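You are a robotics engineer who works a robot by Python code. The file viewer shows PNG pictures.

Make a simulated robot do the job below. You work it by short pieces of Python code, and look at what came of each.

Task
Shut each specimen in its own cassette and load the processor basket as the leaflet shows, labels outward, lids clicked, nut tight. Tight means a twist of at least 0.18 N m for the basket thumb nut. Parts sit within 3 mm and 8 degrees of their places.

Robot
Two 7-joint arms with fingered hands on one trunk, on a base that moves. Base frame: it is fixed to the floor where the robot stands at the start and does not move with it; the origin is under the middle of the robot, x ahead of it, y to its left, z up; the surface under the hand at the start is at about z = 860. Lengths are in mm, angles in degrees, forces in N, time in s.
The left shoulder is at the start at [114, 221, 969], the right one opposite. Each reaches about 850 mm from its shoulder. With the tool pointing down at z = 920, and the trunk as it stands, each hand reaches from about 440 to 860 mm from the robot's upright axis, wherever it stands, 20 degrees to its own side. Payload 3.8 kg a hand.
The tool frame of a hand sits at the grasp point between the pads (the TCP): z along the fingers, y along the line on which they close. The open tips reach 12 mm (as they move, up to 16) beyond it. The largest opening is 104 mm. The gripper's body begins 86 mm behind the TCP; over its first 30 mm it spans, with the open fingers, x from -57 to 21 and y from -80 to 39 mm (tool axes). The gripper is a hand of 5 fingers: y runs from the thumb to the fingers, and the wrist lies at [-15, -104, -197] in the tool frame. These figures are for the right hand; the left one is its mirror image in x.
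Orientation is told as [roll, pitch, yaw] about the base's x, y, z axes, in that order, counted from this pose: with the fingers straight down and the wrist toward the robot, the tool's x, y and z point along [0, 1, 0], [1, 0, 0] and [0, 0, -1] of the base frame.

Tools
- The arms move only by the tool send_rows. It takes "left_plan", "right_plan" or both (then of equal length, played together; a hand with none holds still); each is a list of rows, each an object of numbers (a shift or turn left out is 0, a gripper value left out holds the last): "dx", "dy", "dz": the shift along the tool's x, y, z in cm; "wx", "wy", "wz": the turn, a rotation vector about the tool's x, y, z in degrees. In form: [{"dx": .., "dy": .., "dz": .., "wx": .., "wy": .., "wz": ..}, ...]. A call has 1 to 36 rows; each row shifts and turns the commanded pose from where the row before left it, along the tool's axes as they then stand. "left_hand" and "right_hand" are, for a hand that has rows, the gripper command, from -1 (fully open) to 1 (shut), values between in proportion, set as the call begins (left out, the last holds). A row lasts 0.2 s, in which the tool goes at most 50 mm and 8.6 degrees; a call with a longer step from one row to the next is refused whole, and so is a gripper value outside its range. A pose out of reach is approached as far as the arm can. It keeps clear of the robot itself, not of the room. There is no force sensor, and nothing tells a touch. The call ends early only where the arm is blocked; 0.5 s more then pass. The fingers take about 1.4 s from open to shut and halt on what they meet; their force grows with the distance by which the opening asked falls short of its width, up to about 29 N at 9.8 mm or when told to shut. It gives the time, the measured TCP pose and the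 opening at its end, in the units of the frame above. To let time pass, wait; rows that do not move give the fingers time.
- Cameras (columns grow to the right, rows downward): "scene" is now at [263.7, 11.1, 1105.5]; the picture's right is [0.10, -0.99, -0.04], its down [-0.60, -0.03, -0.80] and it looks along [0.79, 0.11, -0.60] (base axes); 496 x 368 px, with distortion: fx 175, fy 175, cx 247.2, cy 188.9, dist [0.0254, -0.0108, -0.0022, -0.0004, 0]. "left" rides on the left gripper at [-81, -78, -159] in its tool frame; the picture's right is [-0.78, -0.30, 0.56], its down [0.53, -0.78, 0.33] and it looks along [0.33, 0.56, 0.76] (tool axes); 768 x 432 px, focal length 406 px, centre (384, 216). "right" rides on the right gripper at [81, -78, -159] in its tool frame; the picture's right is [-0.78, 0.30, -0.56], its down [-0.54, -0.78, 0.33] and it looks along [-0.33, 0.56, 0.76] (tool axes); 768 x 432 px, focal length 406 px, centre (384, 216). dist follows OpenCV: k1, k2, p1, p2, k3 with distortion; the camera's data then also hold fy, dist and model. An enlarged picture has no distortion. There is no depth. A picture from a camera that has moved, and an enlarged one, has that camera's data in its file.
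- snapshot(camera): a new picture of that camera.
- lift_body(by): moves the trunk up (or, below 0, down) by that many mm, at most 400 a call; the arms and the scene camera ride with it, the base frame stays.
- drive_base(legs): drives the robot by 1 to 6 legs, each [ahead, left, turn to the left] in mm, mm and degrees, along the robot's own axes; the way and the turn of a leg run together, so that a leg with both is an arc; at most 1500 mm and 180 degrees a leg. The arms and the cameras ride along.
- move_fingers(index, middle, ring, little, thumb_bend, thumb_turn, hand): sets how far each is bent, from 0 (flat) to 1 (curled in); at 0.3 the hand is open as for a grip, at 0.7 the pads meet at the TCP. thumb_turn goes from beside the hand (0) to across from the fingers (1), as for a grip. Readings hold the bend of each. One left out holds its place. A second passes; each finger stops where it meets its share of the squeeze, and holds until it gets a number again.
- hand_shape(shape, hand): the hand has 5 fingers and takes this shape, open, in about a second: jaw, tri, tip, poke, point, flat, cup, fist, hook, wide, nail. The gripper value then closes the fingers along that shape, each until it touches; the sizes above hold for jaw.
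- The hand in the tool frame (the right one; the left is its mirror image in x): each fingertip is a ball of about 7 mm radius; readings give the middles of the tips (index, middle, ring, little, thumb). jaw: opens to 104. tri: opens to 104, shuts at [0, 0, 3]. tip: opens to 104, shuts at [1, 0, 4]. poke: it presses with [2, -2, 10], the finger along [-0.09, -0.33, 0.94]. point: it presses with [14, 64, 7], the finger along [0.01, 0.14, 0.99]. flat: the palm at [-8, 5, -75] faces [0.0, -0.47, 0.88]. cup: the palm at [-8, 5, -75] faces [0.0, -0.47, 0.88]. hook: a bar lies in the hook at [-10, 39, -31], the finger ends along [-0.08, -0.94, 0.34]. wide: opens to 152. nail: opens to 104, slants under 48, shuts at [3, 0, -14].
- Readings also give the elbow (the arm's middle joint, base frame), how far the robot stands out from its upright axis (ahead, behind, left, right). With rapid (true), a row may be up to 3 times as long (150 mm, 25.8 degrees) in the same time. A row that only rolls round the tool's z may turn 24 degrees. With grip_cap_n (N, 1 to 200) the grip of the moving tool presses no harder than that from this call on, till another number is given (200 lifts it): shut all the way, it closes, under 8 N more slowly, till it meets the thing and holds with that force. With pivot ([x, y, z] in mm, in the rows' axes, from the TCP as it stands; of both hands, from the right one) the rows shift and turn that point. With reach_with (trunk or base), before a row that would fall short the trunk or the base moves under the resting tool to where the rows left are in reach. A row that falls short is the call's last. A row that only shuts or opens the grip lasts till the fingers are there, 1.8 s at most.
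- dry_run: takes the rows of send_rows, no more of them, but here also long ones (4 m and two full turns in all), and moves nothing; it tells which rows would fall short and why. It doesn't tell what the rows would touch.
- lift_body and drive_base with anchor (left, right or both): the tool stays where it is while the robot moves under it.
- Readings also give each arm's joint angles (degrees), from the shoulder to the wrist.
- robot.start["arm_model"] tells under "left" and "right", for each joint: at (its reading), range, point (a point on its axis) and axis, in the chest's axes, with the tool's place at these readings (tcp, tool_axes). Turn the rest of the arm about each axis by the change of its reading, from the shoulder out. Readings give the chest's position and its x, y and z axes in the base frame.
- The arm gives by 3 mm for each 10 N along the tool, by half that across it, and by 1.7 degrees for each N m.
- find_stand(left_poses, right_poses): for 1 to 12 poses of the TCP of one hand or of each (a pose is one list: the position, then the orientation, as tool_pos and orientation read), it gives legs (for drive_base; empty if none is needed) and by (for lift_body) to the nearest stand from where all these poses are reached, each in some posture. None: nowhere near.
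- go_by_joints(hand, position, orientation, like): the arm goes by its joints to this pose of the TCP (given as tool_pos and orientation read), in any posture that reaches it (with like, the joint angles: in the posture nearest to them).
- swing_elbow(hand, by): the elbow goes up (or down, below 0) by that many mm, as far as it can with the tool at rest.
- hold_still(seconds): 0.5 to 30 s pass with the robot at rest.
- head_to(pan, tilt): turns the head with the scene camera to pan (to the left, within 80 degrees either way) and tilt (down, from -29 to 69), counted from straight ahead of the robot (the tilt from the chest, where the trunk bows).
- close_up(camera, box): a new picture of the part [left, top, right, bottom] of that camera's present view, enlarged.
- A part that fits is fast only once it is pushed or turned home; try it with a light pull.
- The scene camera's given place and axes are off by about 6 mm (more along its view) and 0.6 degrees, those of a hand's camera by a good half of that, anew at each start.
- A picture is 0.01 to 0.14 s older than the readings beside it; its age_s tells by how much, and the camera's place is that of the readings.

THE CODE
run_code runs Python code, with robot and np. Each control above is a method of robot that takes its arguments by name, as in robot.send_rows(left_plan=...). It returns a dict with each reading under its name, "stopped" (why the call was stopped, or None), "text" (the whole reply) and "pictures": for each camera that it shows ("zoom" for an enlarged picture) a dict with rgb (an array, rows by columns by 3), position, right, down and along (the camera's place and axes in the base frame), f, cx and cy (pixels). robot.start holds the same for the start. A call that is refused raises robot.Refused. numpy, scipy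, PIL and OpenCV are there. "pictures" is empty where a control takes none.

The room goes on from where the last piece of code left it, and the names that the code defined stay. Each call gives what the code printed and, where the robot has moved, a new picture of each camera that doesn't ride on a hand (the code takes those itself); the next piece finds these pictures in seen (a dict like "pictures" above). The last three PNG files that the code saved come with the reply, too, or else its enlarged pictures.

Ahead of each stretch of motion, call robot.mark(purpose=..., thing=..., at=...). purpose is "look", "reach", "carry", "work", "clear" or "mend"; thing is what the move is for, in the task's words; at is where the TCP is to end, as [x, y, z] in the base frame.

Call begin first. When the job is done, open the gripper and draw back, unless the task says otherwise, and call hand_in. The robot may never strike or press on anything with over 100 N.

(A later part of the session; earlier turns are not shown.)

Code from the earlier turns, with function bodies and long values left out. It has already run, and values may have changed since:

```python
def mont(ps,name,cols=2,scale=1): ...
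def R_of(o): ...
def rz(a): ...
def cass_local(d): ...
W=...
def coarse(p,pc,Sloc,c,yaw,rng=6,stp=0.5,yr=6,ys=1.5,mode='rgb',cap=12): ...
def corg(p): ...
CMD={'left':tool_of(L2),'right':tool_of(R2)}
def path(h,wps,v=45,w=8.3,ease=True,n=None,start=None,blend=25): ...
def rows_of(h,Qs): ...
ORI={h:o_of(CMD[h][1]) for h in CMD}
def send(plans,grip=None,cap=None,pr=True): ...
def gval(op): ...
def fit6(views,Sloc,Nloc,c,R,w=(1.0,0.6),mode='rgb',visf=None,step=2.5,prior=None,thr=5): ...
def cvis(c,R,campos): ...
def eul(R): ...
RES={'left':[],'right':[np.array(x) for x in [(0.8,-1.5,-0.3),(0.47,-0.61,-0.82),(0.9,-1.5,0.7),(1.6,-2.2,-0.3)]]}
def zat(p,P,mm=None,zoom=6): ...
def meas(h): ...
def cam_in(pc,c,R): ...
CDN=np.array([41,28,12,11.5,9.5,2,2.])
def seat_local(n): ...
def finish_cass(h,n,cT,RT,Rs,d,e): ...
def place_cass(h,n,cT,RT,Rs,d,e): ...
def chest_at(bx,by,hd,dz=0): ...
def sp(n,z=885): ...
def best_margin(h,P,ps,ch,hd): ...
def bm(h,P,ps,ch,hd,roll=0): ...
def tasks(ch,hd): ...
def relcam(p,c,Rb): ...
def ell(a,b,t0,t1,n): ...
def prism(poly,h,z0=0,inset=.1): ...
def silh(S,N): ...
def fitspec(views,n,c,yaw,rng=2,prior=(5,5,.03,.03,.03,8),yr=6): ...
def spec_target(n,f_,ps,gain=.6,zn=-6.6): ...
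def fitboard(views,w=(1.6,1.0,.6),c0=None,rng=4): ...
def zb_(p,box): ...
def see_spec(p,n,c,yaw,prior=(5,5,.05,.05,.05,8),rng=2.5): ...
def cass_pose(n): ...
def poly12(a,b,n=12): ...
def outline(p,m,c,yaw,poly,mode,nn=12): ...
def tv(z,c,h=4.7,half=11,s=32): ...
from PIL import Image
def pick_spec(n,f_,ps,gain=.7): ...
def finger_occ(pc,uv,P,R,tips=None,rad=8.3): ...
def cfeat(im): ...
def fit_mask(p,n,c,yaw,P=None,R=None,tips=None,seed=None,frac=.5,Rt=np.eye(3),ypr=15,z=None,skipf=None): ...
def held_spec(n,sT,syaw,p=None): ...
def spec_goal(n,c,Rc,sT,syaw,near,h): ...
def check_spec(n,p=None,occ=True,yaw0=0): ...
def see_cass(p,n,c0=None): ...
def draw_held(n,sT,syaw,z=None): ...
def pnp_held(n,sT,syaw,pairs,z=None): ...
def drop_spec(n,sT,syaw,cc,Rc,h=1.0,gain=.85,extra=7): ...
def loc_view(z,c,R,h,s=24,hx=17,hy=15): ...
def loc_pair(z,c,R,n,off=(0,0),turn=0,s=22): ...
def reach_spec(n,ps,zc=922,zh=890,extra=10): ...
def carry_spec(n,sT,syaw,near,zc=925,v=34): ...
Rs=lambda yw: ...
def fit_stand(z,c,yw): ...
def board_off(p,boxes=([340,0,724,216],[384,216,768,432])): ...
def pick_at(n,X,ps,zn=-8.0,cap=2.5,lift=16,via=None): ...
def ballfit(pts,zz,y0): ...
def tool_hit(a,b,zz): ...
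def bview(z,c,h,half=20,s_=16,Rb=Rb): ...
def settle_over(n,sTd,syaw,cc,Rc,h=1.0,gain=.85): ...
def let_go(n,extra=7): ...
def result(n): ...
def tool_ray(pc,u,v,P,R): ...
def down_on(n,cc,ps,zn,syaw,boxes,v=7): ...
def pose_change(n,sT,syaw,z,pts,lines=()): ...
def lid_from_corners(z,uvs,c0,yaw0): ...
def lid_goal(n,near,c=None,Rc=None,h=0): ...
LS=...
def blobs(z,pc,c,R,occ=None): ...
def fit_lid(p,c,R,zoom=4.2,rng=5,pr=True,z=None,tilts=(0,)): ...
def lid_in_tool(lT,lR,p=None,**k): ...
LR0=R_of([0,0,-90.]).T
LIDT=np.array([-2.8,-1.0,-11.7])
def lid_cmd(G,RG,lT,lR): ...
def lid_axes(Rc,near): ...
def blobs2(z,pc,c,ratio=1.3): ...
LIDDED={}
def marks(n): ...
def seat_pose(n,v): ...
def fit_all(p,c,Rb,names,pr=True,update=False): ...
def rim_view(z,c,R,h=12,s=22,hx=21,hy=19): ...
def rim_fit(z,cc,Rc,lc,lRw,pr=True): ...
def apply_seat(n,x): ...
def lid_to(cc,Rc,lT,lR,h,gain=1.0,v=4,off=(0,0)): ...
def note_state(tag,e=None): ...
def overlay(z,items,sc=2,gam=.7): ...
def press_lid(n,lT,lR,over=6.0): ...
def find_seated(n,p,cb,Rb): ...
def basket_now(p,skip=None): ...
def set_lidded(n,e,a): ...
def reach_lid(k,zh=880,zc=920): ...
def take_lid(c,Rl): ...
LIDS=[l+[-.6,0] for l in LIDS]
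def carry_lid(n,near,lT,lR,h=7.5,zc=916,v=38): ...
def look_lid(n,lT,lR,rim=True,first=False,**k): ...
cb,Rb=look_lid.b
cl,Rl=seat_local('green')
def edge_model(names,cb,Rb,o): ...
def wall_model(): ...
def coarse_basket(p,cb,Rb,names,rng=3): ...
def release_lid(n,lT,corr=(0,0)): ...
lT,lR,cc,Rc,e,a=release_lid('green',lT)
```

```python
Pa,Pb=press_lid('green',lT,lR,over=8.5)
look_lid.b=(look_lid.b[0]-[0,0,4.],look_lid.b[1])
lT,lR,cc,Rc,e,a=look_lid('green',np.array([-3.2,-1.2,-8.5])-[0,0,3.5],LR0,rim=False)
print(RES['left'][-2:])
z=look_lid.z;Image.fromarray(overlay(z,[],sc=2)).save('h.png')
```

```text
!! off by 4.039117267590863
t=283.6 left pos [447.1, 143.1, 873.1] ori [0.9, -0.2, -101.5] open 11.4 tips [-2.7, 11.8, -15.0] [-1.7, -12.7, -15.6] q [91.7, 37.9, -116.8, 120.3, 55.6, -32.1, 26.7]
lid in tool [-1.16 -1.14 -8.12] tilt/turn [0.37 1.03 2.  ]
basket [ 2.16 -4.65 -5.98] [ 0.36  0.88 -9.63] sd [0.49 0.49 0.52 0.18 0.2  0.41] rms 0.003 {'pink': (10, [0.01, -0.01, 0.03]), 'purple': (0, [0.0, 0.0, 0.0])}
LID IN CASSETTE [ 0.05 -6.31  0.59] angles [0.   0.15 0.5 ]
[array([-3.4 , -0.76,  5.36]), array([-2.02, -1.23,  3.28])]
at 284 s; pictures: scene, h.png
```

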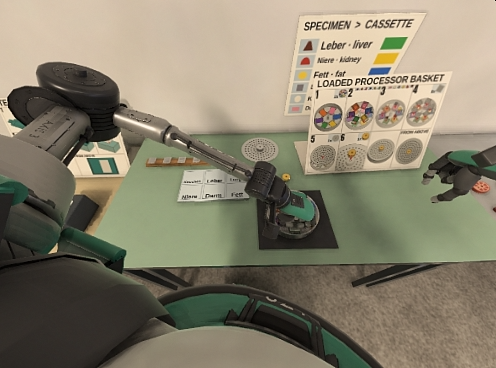

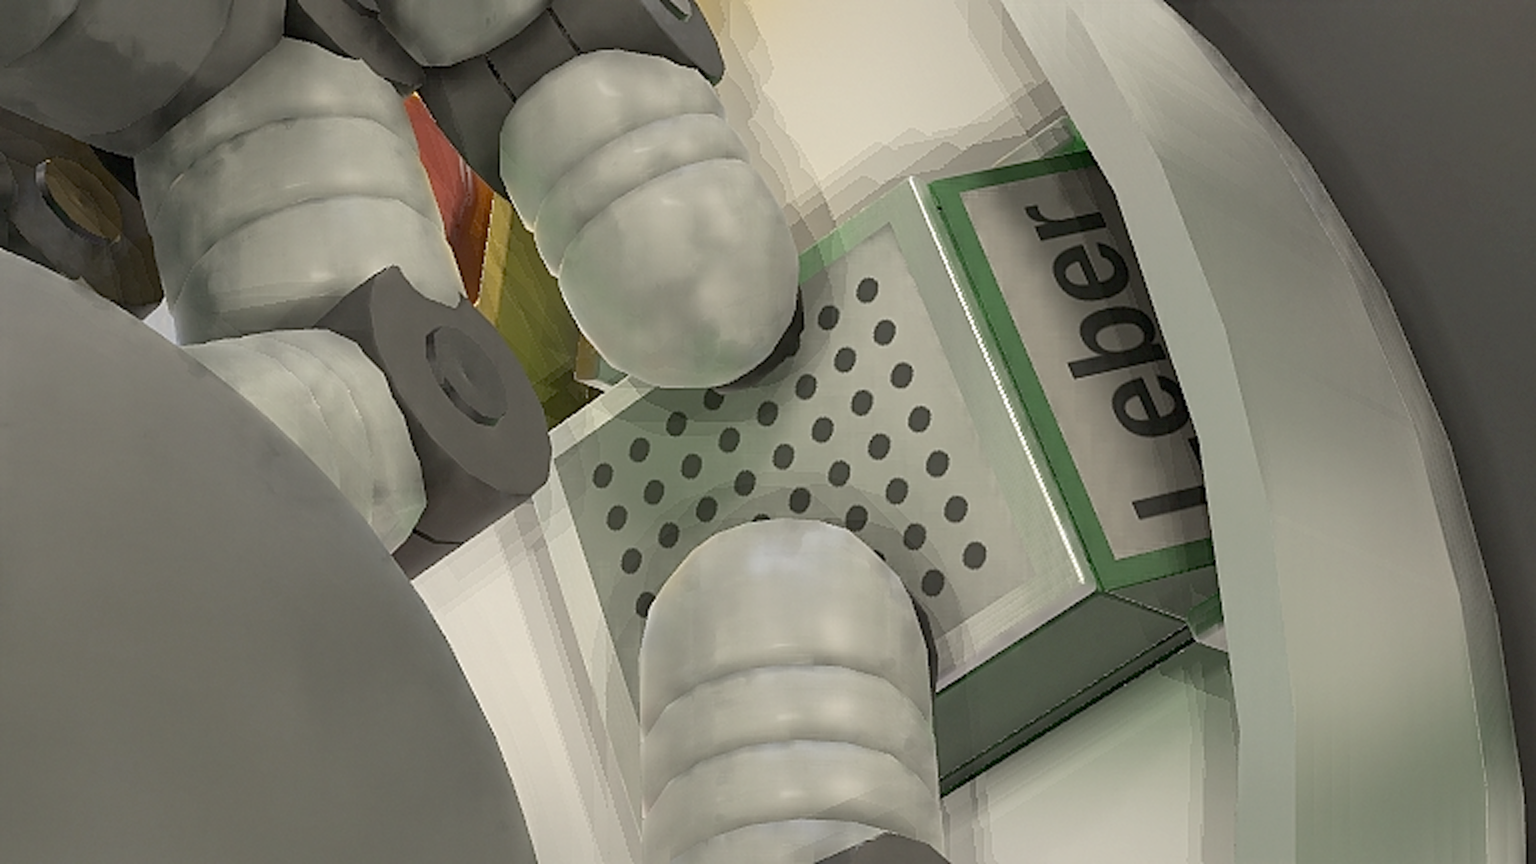

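```python
def gap_view(n,z,lc,lRw,h=0.4,s=30):
    """rectified view at rim height, for the lid's own pose; the rim's corners should meet the marks if the lid is home"""
    Rc_=lRw if abs((eul(lRw)[2]-eul(cass_pose(n)[1])[2]+180)%360-180)<90 else lRw@rz(180)
    return rim_view(z,lc-Rc_@[-4.5,0,13.5+h],Rc_,s=s,hx=20,hy=17)
P,R=CMD['left'];Image.fromarray(gap_view('green',fit_lid.z,P+R@lT,R@lR)).save('h.png')
```

```text
at 284 s; pictures: h.png
```

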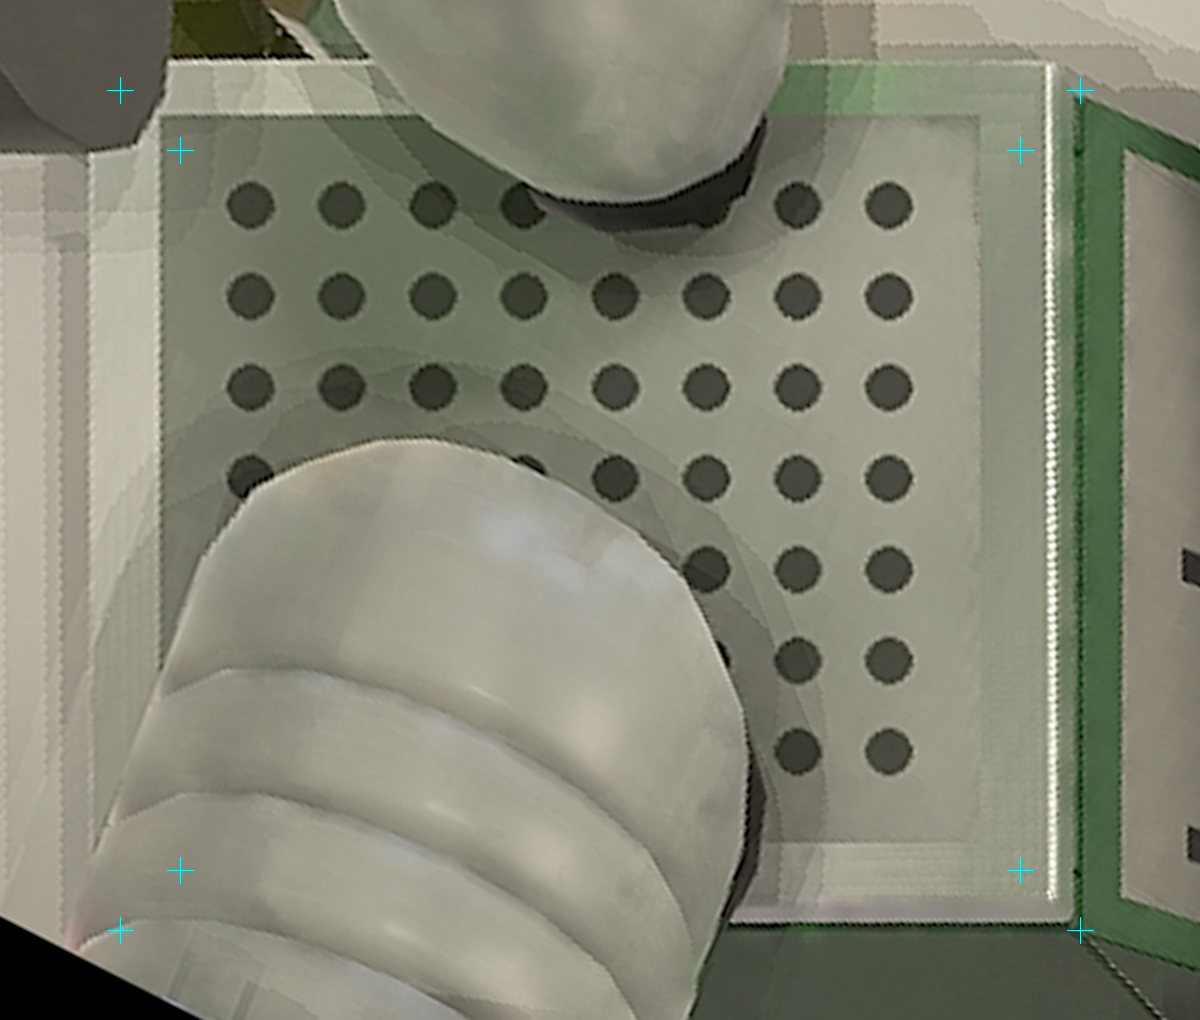

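```python
LIDDED['green']=(np.array([-4.5,0,13.9]),np.eye(3));apply_seat('green',np.array([0,-.6,.2]))
robot.mark(purpose='clear',thing='lid of the green cassette',at=[449,144,916])
def reach_lid(k,zh=880,zc=918):
    P0=CMD['left'][0];o0=ORI['left'].copy();ps=-98.8;X=np.array([*LIDS[k],877.]);Pt=X-R_of([0,0,ps])@LIDT
    Q0=[np.r_[P0+[0,0,12],o0]]
    robot.mark(purpose='reach',thing='cassette lid',at=[round(float(x)) for x in Pt])
    Q=path('left',[([P0[0],P0[1],zc],o0[2]),([Pt[0],Pt[1],zc-10],ps),([Pt[0],Pt[1],zh],ps)],blend=16,v=42,start=(Q0[-1][:3],o0))
    r=robot.dry_run(left_plan=rows_of('left',Q0+Q));t=r['text'].split('\n')[0];print(t);assert 'every row is in reach' in t
    send({'left':Q0+Q},{'left':gval(38)},cap=200)
    L,P,R=meas('left');c,Rl=fit_lid(L,X-np.mean(RES['left'][-2:],0),rz(-8.9),pr=False);print('lid at',c,eul(Rl),'res',np.mean(RES['left'][-2:],0));return L,c,Rl
L,c,Rl=reach_lid(2);im0=fit_lid.im
lT,lR=take_lid(c,Rl)
mont([im0,fit_lid.im],'g.png')
```

```text
every row is in reach
t=287.3 left pos [791.1, 424.4, 878.2] ori [0.1, -0.2, -99.0] open 39.8 tips [-0.7, 26.2, -14.2] [-1.4, -27.1, -15.3] q [86.6, 65.0, -108.2, 66.8, 138.5, -58.4, -88.1]
lid at [788.37 422.73 878.28] [ 0.27 -0.02 -8.32] res [-0.76  1.84 -1.83]
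t=288.1 left pos [790.9, 421.7, 865.8] ori [0.0, -0.2, -98.6] open 39.8 tips [-0.7, 26.2, -14.2] [-1.4, -27.1, -15.3] q [84.7, 63.9, -107.8, 65.6, 139.2, -57.1, -88.8]
lid in tool [ -3.55  -1.54 -10.48] tilt/turn [ 0.22  0.   -0.05]
t=289.6 left pos [791.3, 421.4, 864.4] ori [0.0, -0.3, -98.6] open 22.8 tips [-3.1, 17.1, -13.3] [-1.4, -19.9, -14.3] q [84.4, 63.7, -107.6, 65.3, 139.3, -57.0, -88.9]
lid in tool [ -3.71  -0.92 -11.51] tilt/turn [ 0.23  0.1  -0.16]
at 290 s; pictures: scene, g.png
```

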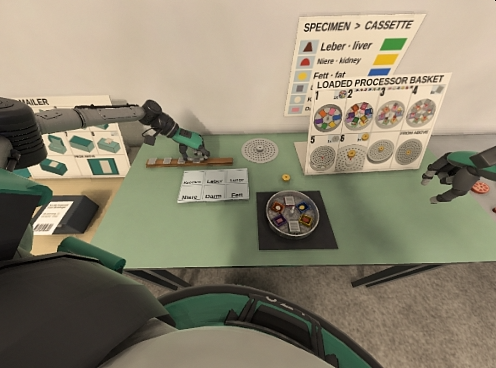

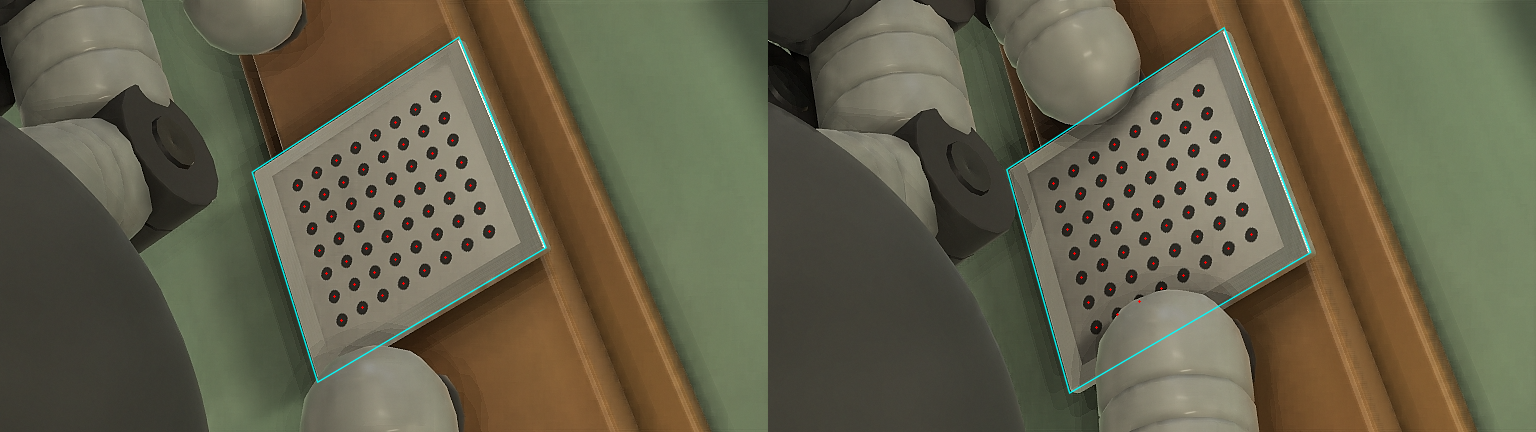

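```python
print(lT, CMD['left'][0])
lT=carry_lid('orange',-40,lT,lR,zc=900)
lT,lR,cc,Rc,e,a=look_lid('orange',lT,lR,first=True)
print(lT,cc,e,a)
```

```text
[ -3.71  -0.92 -11.51] [790.98 421.54 864.76]
every row is in reach
t=292.9 left pos [520.6, 172.8, 879.0] ori [-0.2, -0.1, -40.3] open 20.1 tips [-3.3, 16.7, -13.3] [-2.5, -18.8, -15.0] q [84.9, 39.9, -110.7, 125.5, 29.4, -70.4, 92.6]
lid in tool [-3.53 -1.06 -9.56] tilt/turn [ 1.46  0.2  -0.31]
basket [ 1.03 -1.01 -1.01] [ 0.2   0.14 -9.87] sd [0.09 0.09 0.03 0.04 0.02 0.09] rms 0.024 {'pink': (56, [-0.1, 0.03, -0.2]), 'purple': (14, [0.28, -0.24, -0.01]), 'green': (56, [-0.34, 0.78, -0.05]), 'yellow': (22, [-0.18, -0.3, -0.2]), 'blue': (9, [-0.14, -0.08, -0.18])}
rim off [ 0.19 -0.   -0.22] edges 16 0 inl 1.0
LID IN CASSETTE [0.15 0.85 7.04] angles [ 1.24  0.3  -0.26]
[-3.53 -1.06 -9.56] [521.15 173.61 868.2 ] [0.15 0.85 7.04] [ 1.24  0.3  -0.26]
at 293 s; pictures: scene, 1147_zoom.png, 1148_zoom.png, 1149_zoom.png
```

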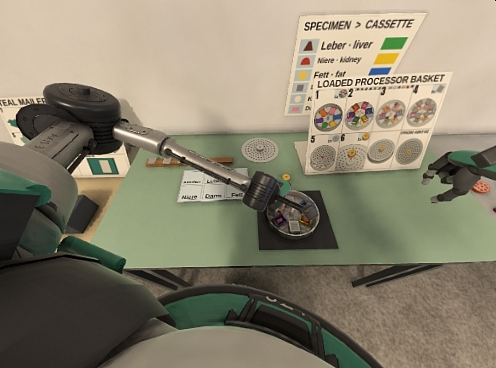

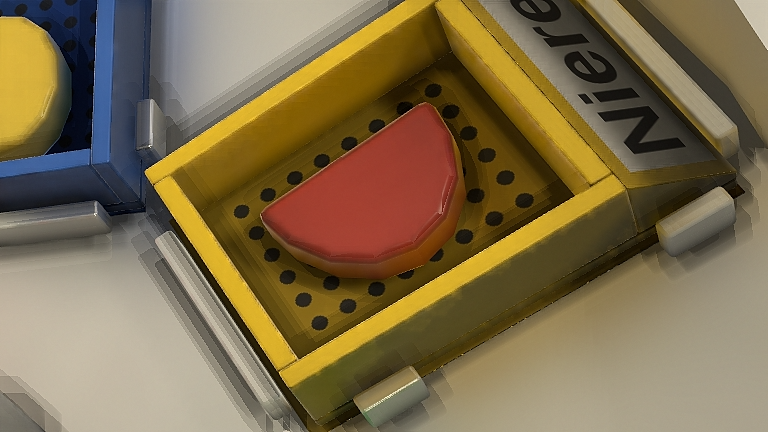

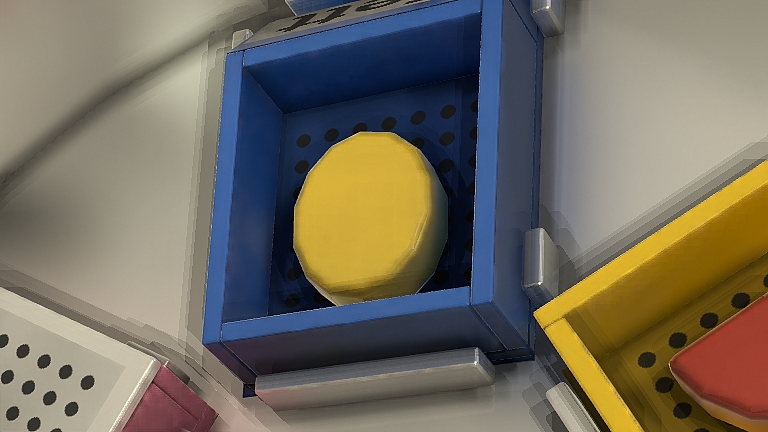

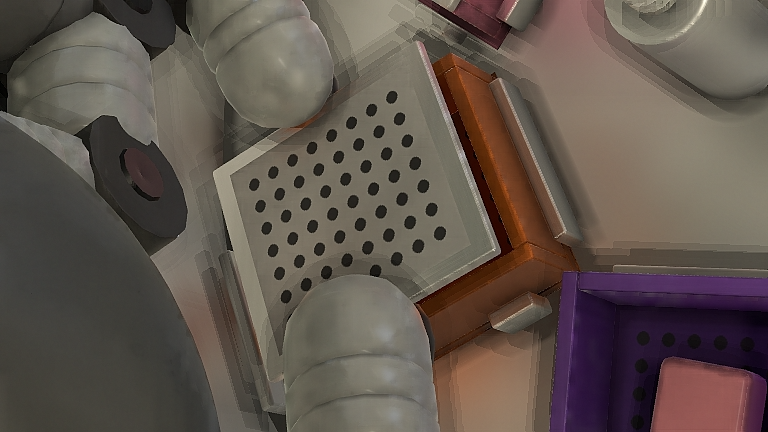

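```python
im=look_lid.im
print(type(im))
from PIL import Image
(im if isinstance(im,Image.Image) else Image.fromarray(im)).save('a.png')
import inspect
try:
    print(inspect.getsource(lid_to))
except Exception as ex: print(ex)
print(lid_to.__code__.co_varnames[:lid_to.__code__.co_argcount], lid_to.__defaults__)
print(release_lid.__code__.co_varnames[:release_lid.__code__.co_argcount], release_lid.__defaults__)
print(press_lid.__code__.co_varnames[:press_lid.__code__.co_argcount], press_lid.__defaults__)
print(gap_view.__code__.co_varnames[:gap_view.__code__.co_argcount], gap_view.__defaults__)
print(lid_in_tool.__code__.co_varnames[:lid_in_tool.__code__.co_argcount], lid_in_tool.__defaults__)
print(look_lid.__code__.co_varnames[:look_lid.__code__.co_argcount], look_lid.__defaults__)
```

```text
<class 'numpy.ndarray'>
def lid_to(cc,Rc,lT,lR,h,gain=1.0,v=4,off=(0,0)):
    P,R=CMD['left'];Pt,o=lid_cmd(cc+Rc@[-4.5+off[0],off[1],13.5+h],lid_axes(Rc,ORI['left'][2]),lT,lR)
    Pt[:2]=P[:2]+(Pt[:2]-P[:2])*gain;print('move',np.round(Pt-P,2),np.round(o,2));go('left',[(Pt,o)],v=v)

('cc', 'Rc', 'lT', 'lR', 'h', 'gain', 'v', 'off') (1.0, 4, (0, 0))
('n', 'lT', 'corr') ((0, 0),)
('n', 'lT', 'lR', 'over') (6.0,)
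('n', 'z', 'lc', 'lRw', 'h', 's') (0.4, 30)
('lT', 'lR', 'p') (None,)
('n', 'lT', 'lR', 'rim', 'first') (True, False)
at 293 s; pictures: a.png
```

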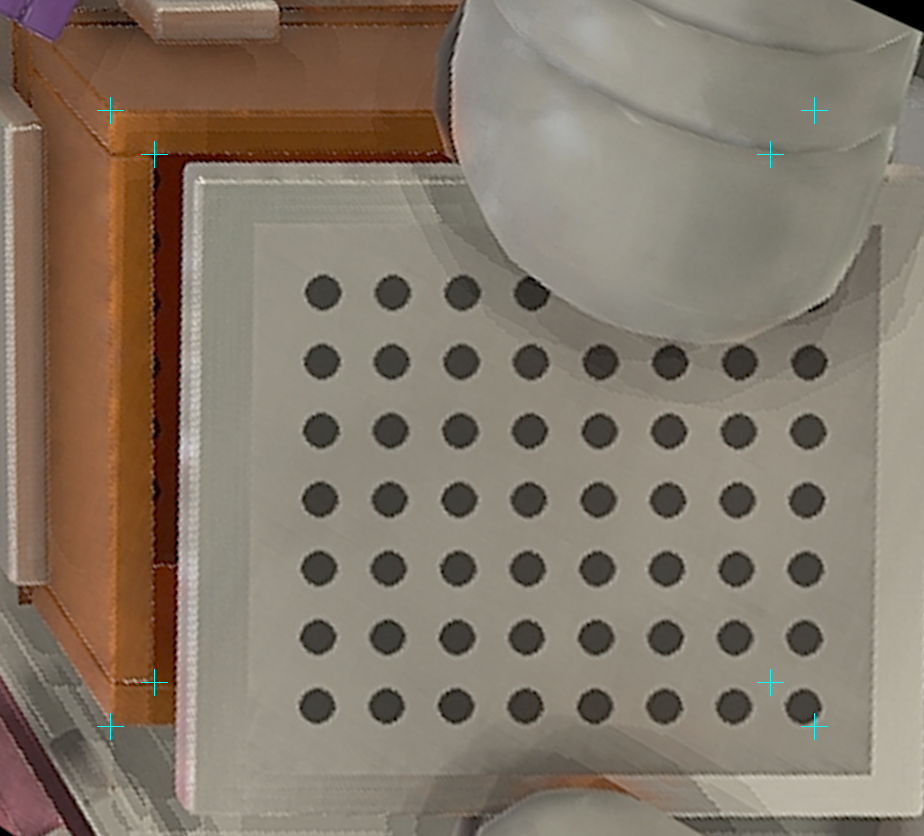

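```python
lid_to(cc,Rc,lT,lR,4.3,gain=.8)
lT,lR,cc,Rc,e,a=look_lid('orange',lT,lR,rim=False)
```

```text
move [ 0.59 -0.59 -2.7 ] [  0.29  -1.24 -40.05]
t=293.5 left pos [520.6, 173.6, 875.6] ori [0.3, -1.3, -40.1] open 20.1 tips [-3.3, 16.7, -13.3] [-2.5, -18.8, -15.0] q [84.1, 39.7, -111.2, 125.5, 26.9, -71.0, 93.7]
lid in tool [-3.54 -1.07 -9.58] tilt/turn [ 0.24 -0.1  -0.32]
basket [ 0.69 -1.66  0.2 ] [ 0.2   0.14 -9.9 ] sd [0.09 0.09 0.03 0.04 0.02 0.09] rms 0.023 {'pink': (56, [-0.12, 0.04, -0.2]), 'purple': (15, [0.28, -0.24, -0.02]), 'green': (56, [-0.34, 0.77, -0.05]), 'yellow': (19, [-0.18, -0.3, -0.18]), 'blue': (8, [-0.12, -0.07, -0.23])}
LID IN CASSETTE [0.71 0.4  3.11] angles [ 0.01 -0.01  0.01]
at 293 s; pictures: scene, 1158_zoom.png, 1159_zoom.png, 1160_zoom.png
```

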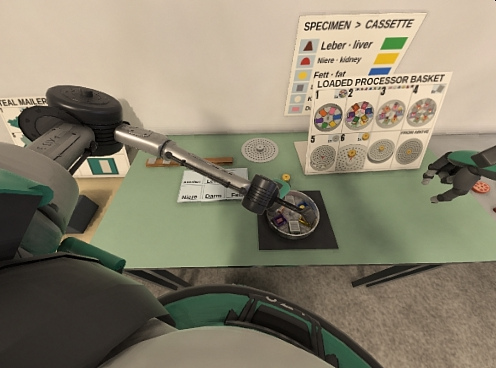

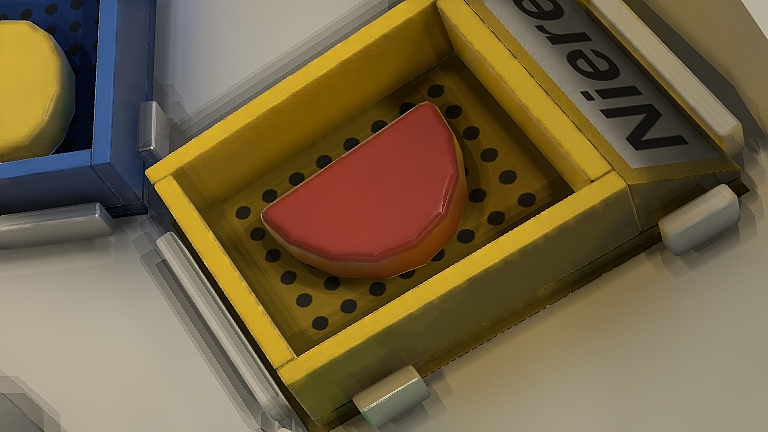

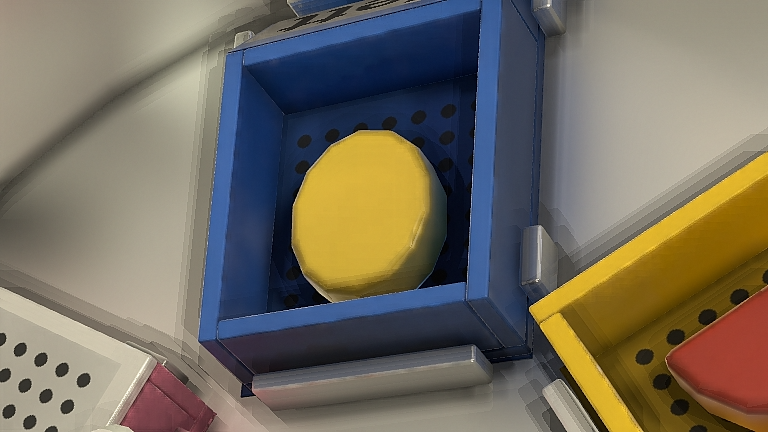

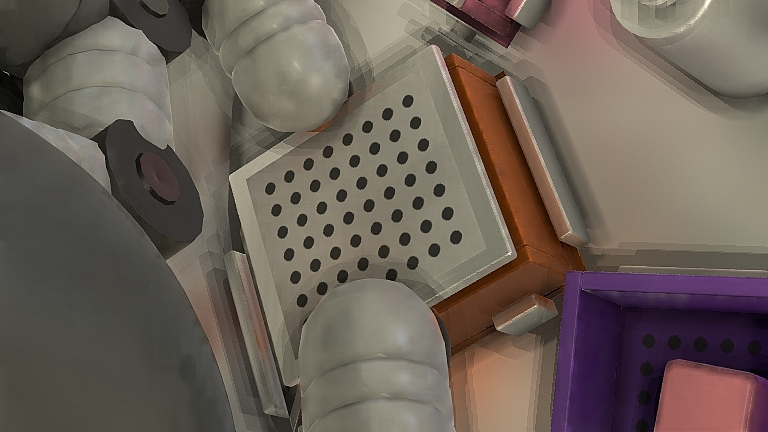

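```python
lid_to(cc,Rc,lT,lR,1.8,gain=.7,v=3)
lT,lR,cc,Rc,e,a=look_lid('orange',lT,lR,rim=False)
Image.fromarray(look_lid.im).save('g.png')
```

```text
move [-0.11 -0.56 -1.31] [  0.29  -1.25 -40.06]
t=293.9 left pos [522.6, 171.6, 873.5] ori [0.3, -1.3, -40.1] open 20.8 tips [-3.1, 16.7, -14.2] [-2.8, -19.9, -14.8] q [83.9, 39.6, -111.3, 125.3, 26.7, -70.9, 93.8]
lid in tool [-3.93 -1.34 -9.78] tilt/turn [-1.01  0.09  0.57]
basket [ 0.49 -2.01  0.52] [ 0.1   0.18 -9.9 ] sd [0.09 0.09 0.03 0.04 0.02 0.09] rms 0.03 {'pink': (56, [-0.12, 0.04, -0.19]), 'purple': (17, [0.27, -0.24, -0.04]), 'green': (56, [-0.34, 0.77, -0.05]), 'yellow': (19, [-0.18, -0.3, -0.18]), 'blue': (8, [-0.12, -0.07, -0.23])}
LID IN CASSETTE [0.2  0.46 1.76] angles [-1.22  0.09  0.9 ]
at 294 s; pictures: scene, g.png
```

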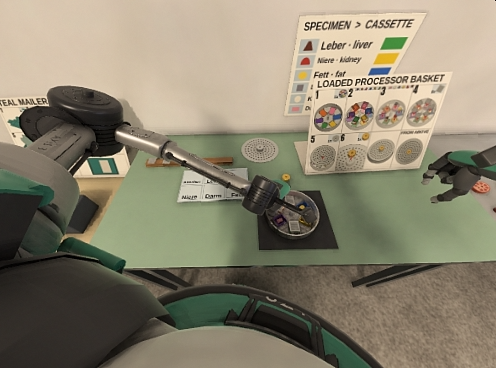

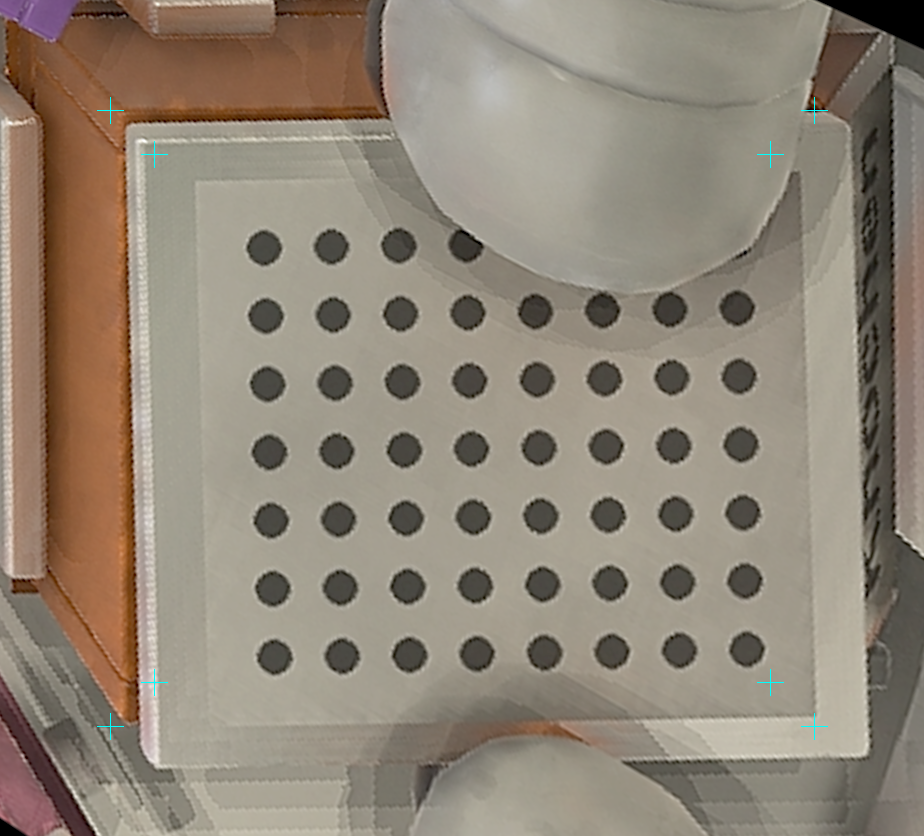

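```python
lT,lR,cc,Rc,e,a=release_lid('orange',lT)
P,R=CMD['left']
Image.fromarray(gap_view('orange',fit_lid.z,P+R@lT,R@lR,h=1.5)).save('h.png')
```

```text
t=295.6 left pos [521.0, 173.1, 880.3] ori [-0.2, 0.0, -40.0] open 29.4 tips [-1.9, 22.4, -13.0] [-2.4, -23.1, -14.8] q [84.7, 39.9, -110.3, 125.3, 29.6, -70.6, 92.5]
lid in tool [-3.69 -1.62 -4.05] tilt/turn [ 0.1  -0.05  0.09]
basket [ 0.78 -1.59 -0.61] [ 0.1   0.07 -9.96] sd [0.09 0.09 0.03 0.04 0.03 0.09] rms 0.023 {'pink': (56, [-0.1, 0.03, -0.19]), 'purple': (14, [0.28, -0.25, -0.02]), 'green': (56, [-0.34, 0.78, -0.04]), 'yellow': (21, [-0.18, -0.3, -0.22]), 'blue': (9, [-0.14, -0.08, -0.18])}
LID IN CASSETTE [-0.01  0.49  1.67] angles [-0.01  0.    0.47]
at 296 s; pictures: scene, h.png
```

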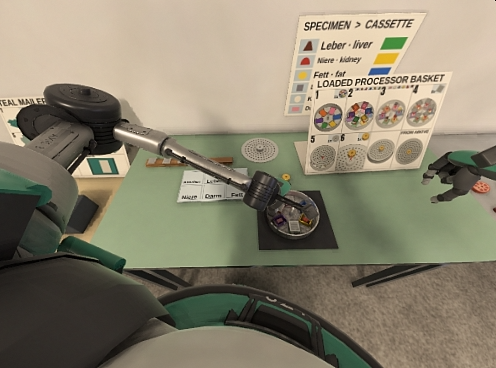

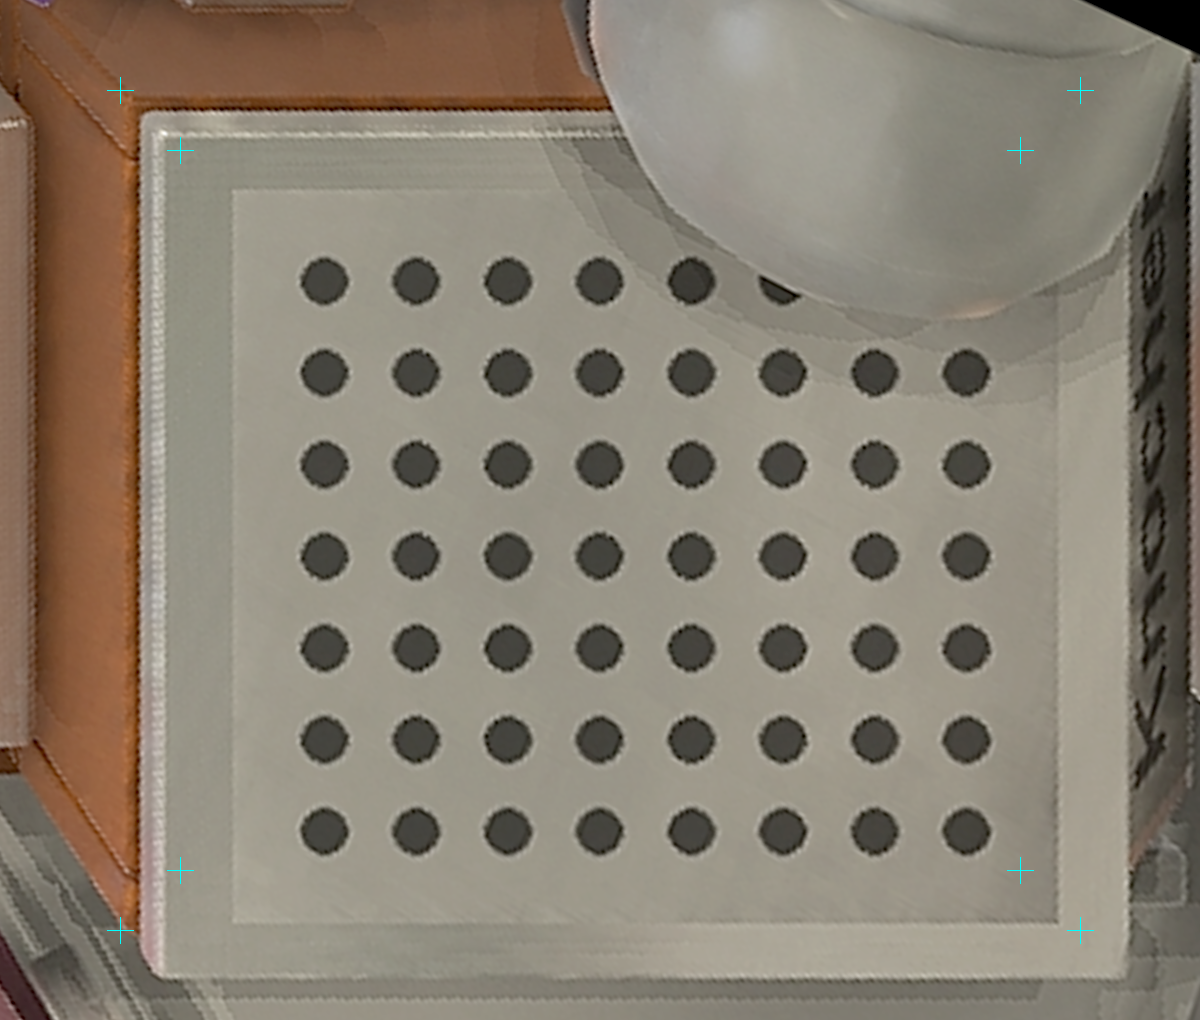

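```python
cb,Rb=look_lid.b
eg,ag=find_seated('green',lid_in_tool.p,cb,Rb);set_lidded('green',eg,ag)
Pa,Pb=press_lid('orange',lT,lR,over=8.5)
lT,lR,cc,Rc,e,a=look_lid('orange',np.array([-3.5,-1,-7.]),LR0,rim=False)
P,R=CMD['left']
Image.fromarray(gap_view('orange',fit_lid.z,P+R@lT,R@lR)).save('a.png')
```

```text
green lid seated [-0.32  0.78  0.43] [-0.02  0.03 -0.04]
t=297.5 left pos [520.1, 169.9, 871.0] ori [-0.3, -0.1, -40.2] open 6.7 tips [-4.4, 6.1, -18.1] [-3.6, -8.1, -18.1] q [83.3, 39.3, -110.7, 124.5, 27.9, -70.2, 93.1]
lid in tool [ -1.21   0.15 -10.69] tilt/turn [ 0.42 -0.51 -0.07]
basket [ 2.1  -0.27 -3.41] [ 0.33  0.19 -9.94] sd [0.09 0.09 0.03 0.03 0.02 0.09] rms 0.025 {'pink': (56, [-0.07, -0.02, -0.08]), 'purple': (16, [0.13, -0.12, 0.09]), 'green': (56, [-0.06, 0.25, 0.11]), 'yellow': (19, [-0.08, -0.08, -0.07]), 'blue': (9, [0.01, -0.0, -0.13])}
LID IN CASSETTE [ 0.16 -0.05 -0.25] angles [ 0.09 -0.33  0.29]
at 298 s; pictures: scene, a.png
```

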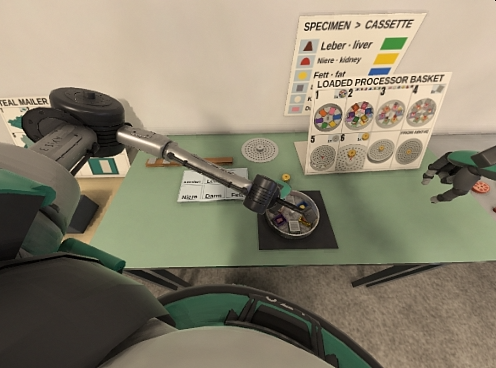

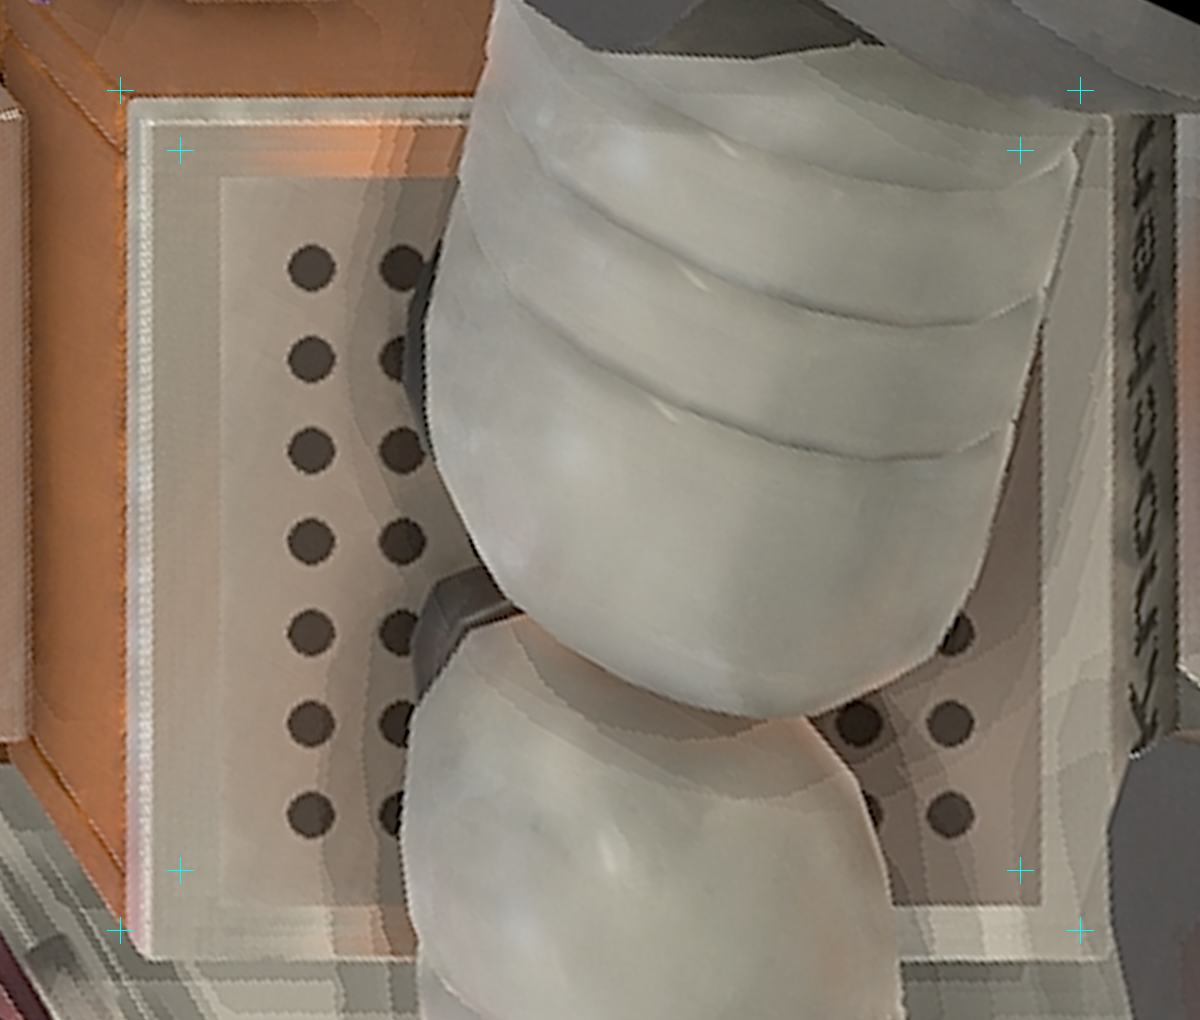

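```python
apply_seat('orange',np.array([e[0],e[1],a[2]]))
LIDDED['orange']=(np.array([-4.5,0,13.9]),np.eye(3))
P,R=CMD['left']
robot.mark(purpose='clear',thing='lid of the orange cassette',at=[round(float(x)) for x in P+[0,0,40]])
L,c,Rl=reach_lid(3)
print(L,c)
```

```text
every row is in reach
t=300.8 left pos [801.7, 478.9, 877.3] ori [0.0, 0.2, -98.9] open 37.2 tips [-0.9, 27.6, -13.2] [-1.5, -26.5, -15.4] q [87.2, 67.3, -110.3, 61.1, 142.0, -63.3, -95.3]
lid at [795.62 483.34 877.9 ] [ 0.06  0.05 -8.47] res [ 0.74 -1.52 -2.17]
{'position': array([ 732.53,  570.59, 1038.5 ]), 'right': array([-0.72,  0.41, -0.56]), 'down': array([ 0.65,  0.69, -0.33]), 'along': array([ 0.25, -0.6 , -0.76]), 'f': 406.4, 'cx': 384.0, 'cy': 216.0, 'age_s': 0.043, 'rgb': array([[[252, 240, 213],
        [254, 242, 214],
        [252, 242, 213],
        ...,
        [226, 228, 208],
        [226, 228, 208],
        [223, 226, 206]],

       [[254, 242, 214],
        [253, 241, 213],
        [253, 242, 213],
        ...,
        [227, 228, 208],
        [225, 227, 207],
        [227, 230, 210]],

       [[252, 241, 212],
        [254, 242, 213],
        [252, 240, 211],
        ...,
        [229, 231, 211],
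        [237, 239, 220],
        [218, 221, 203]],

       ...,

       [[108, 110,  92],
        [110, 111,  93],
        [111, 112,  93],
        ...,
        [160, 179, 139],
        [162, 181, 139],
        [162, 180, 139]],

       [[111, 113,  95],
        [111, 112,  94],
        [111, 113,  94],
        ...,
        [161, 180, 139],
        [162, 180, 139],
        [162, 180, 139]],

       [[108, 109,  91],
        [111, 112,  93],
        [111, 113,  93],
        ...,
        [161, 179, 138],
        [164, 182, 140],
        [163, 180, 138]]], shape=(432, 768, 3), dtype=uint8), 'cam': 'left', 'grp': 'l300.8', 'raw': (array([800.11, 480.03, 878.35]), array([[ 0.99, -0.16,  0.  ],
       [-0.16, -0.99,  0.  ],
       [ 0.  , -0.  , -1.  ]]))} [795.62 483.34 877.9 ]
at 301 s; pictures: scene, 1199_zoom.png
```

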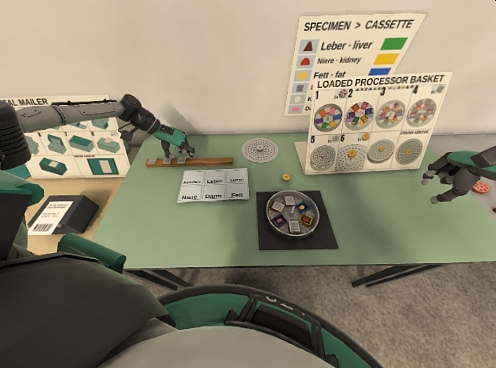

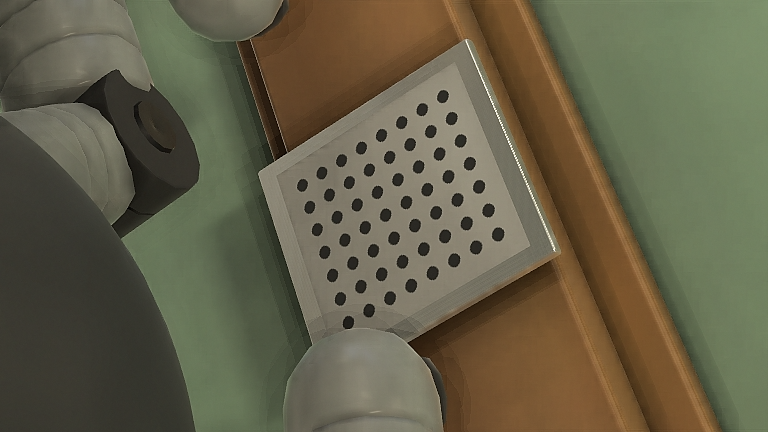

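```python
lT,lR=take_lid(c,Rl)
print(lT)
```

```text
t=301.6 left pos [799.9, 482.1, 865.1] ori [0.1, -0.1, -98.6] open 37.2 tips [-1.1, 26.3, -13.1] [-1.5, -26.5, -15.4] q [85.0, 67.0, -109.8, 60.5, 142.9, -62.0, -96.4]
lid in tool [ -2.7    0.25 -11.2 ] tilt/turn [ 0.04  0.12 -0.27]
t=303.2 left pos [800.1, 482.0, 864.7] ori [0.1, 0.0, -98.5] open 22.9 tips [-2.9, 17.8, -14.3] [-2.8, -19.9, -15.3] q [84.9, 66.9, -109.8, 60.3, 142.9, -62.0, -96.4]
lid in tool [ -3.24  -0.71 -11.43] tilt/turn [-0.02  0.17 -0.77]
[ -3.24  -0.71 -11.43]
at 304 s; pictures: scene, 1203_zoom.png, 1206_zoom.png
```

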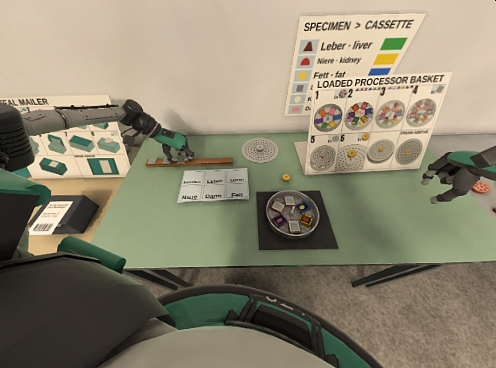

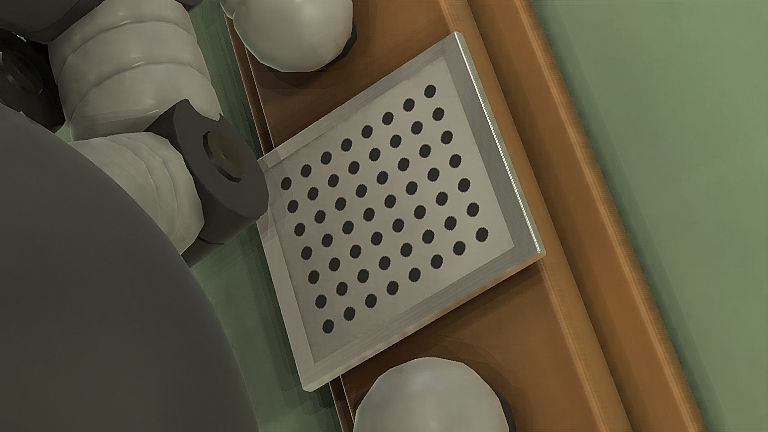

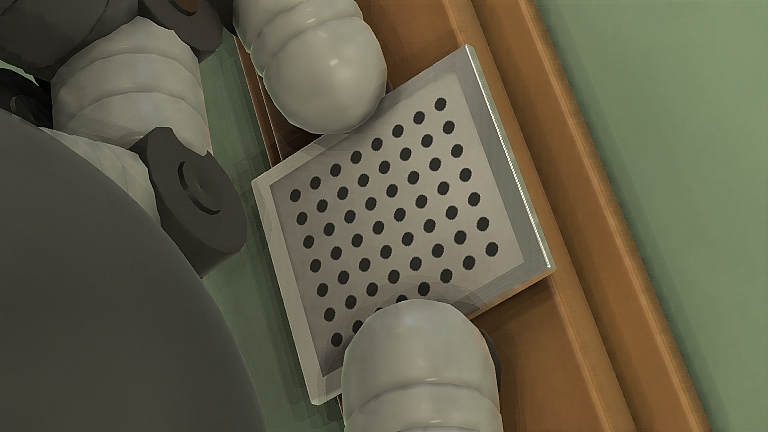

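```python
assert lT[2]<-10.8
lT=carry_lid('yellow',-40,lT,lR,zc=916)
lT,lR,cc,Rc,e,a=look_lid('yellow',lT,lR,first=True)
Image.fromarray(look_lid.im).save('g.png')
Image.fromarray(np.asarray(lid_in_tool.p['rgb'])).save('h.png')
```

```text
every row is in reach
t=307.6 left pos [462.8, 104.3, 877.4] ori [-0.3, 0.1, -39.2] open 20.5 tips [-3.0, 17.6, -14.2] [-2.3, -20.2, -14.7] q [82.7, 21.3, -108.1, 116.9, 32.6, -78.7, 99.5]
lid in tool [-1.9  -1.36 -9.65] tilt/turn [-2.32  1.06 -2.09]
basket [ 0.33 -2.45  1.19] [  0.11  -0.16 -10.15] sd [0.29 0.22 0.35 0.23 0.15 0.16] rms 0.006 {'orange': (6, [0.15, -0.18, 0.15]), 'green': (9, [0.23, 0.04, 0.34])}
rim off [-0.34 -0.41 -0.1 ] edges 13 4 inl 1.0
LID IN CASSETTE [-2.77 -1.6   5.23] angles [-2.24  1.24 -1.27]
at 308 s; pictures: scene, g.png, h.png
```

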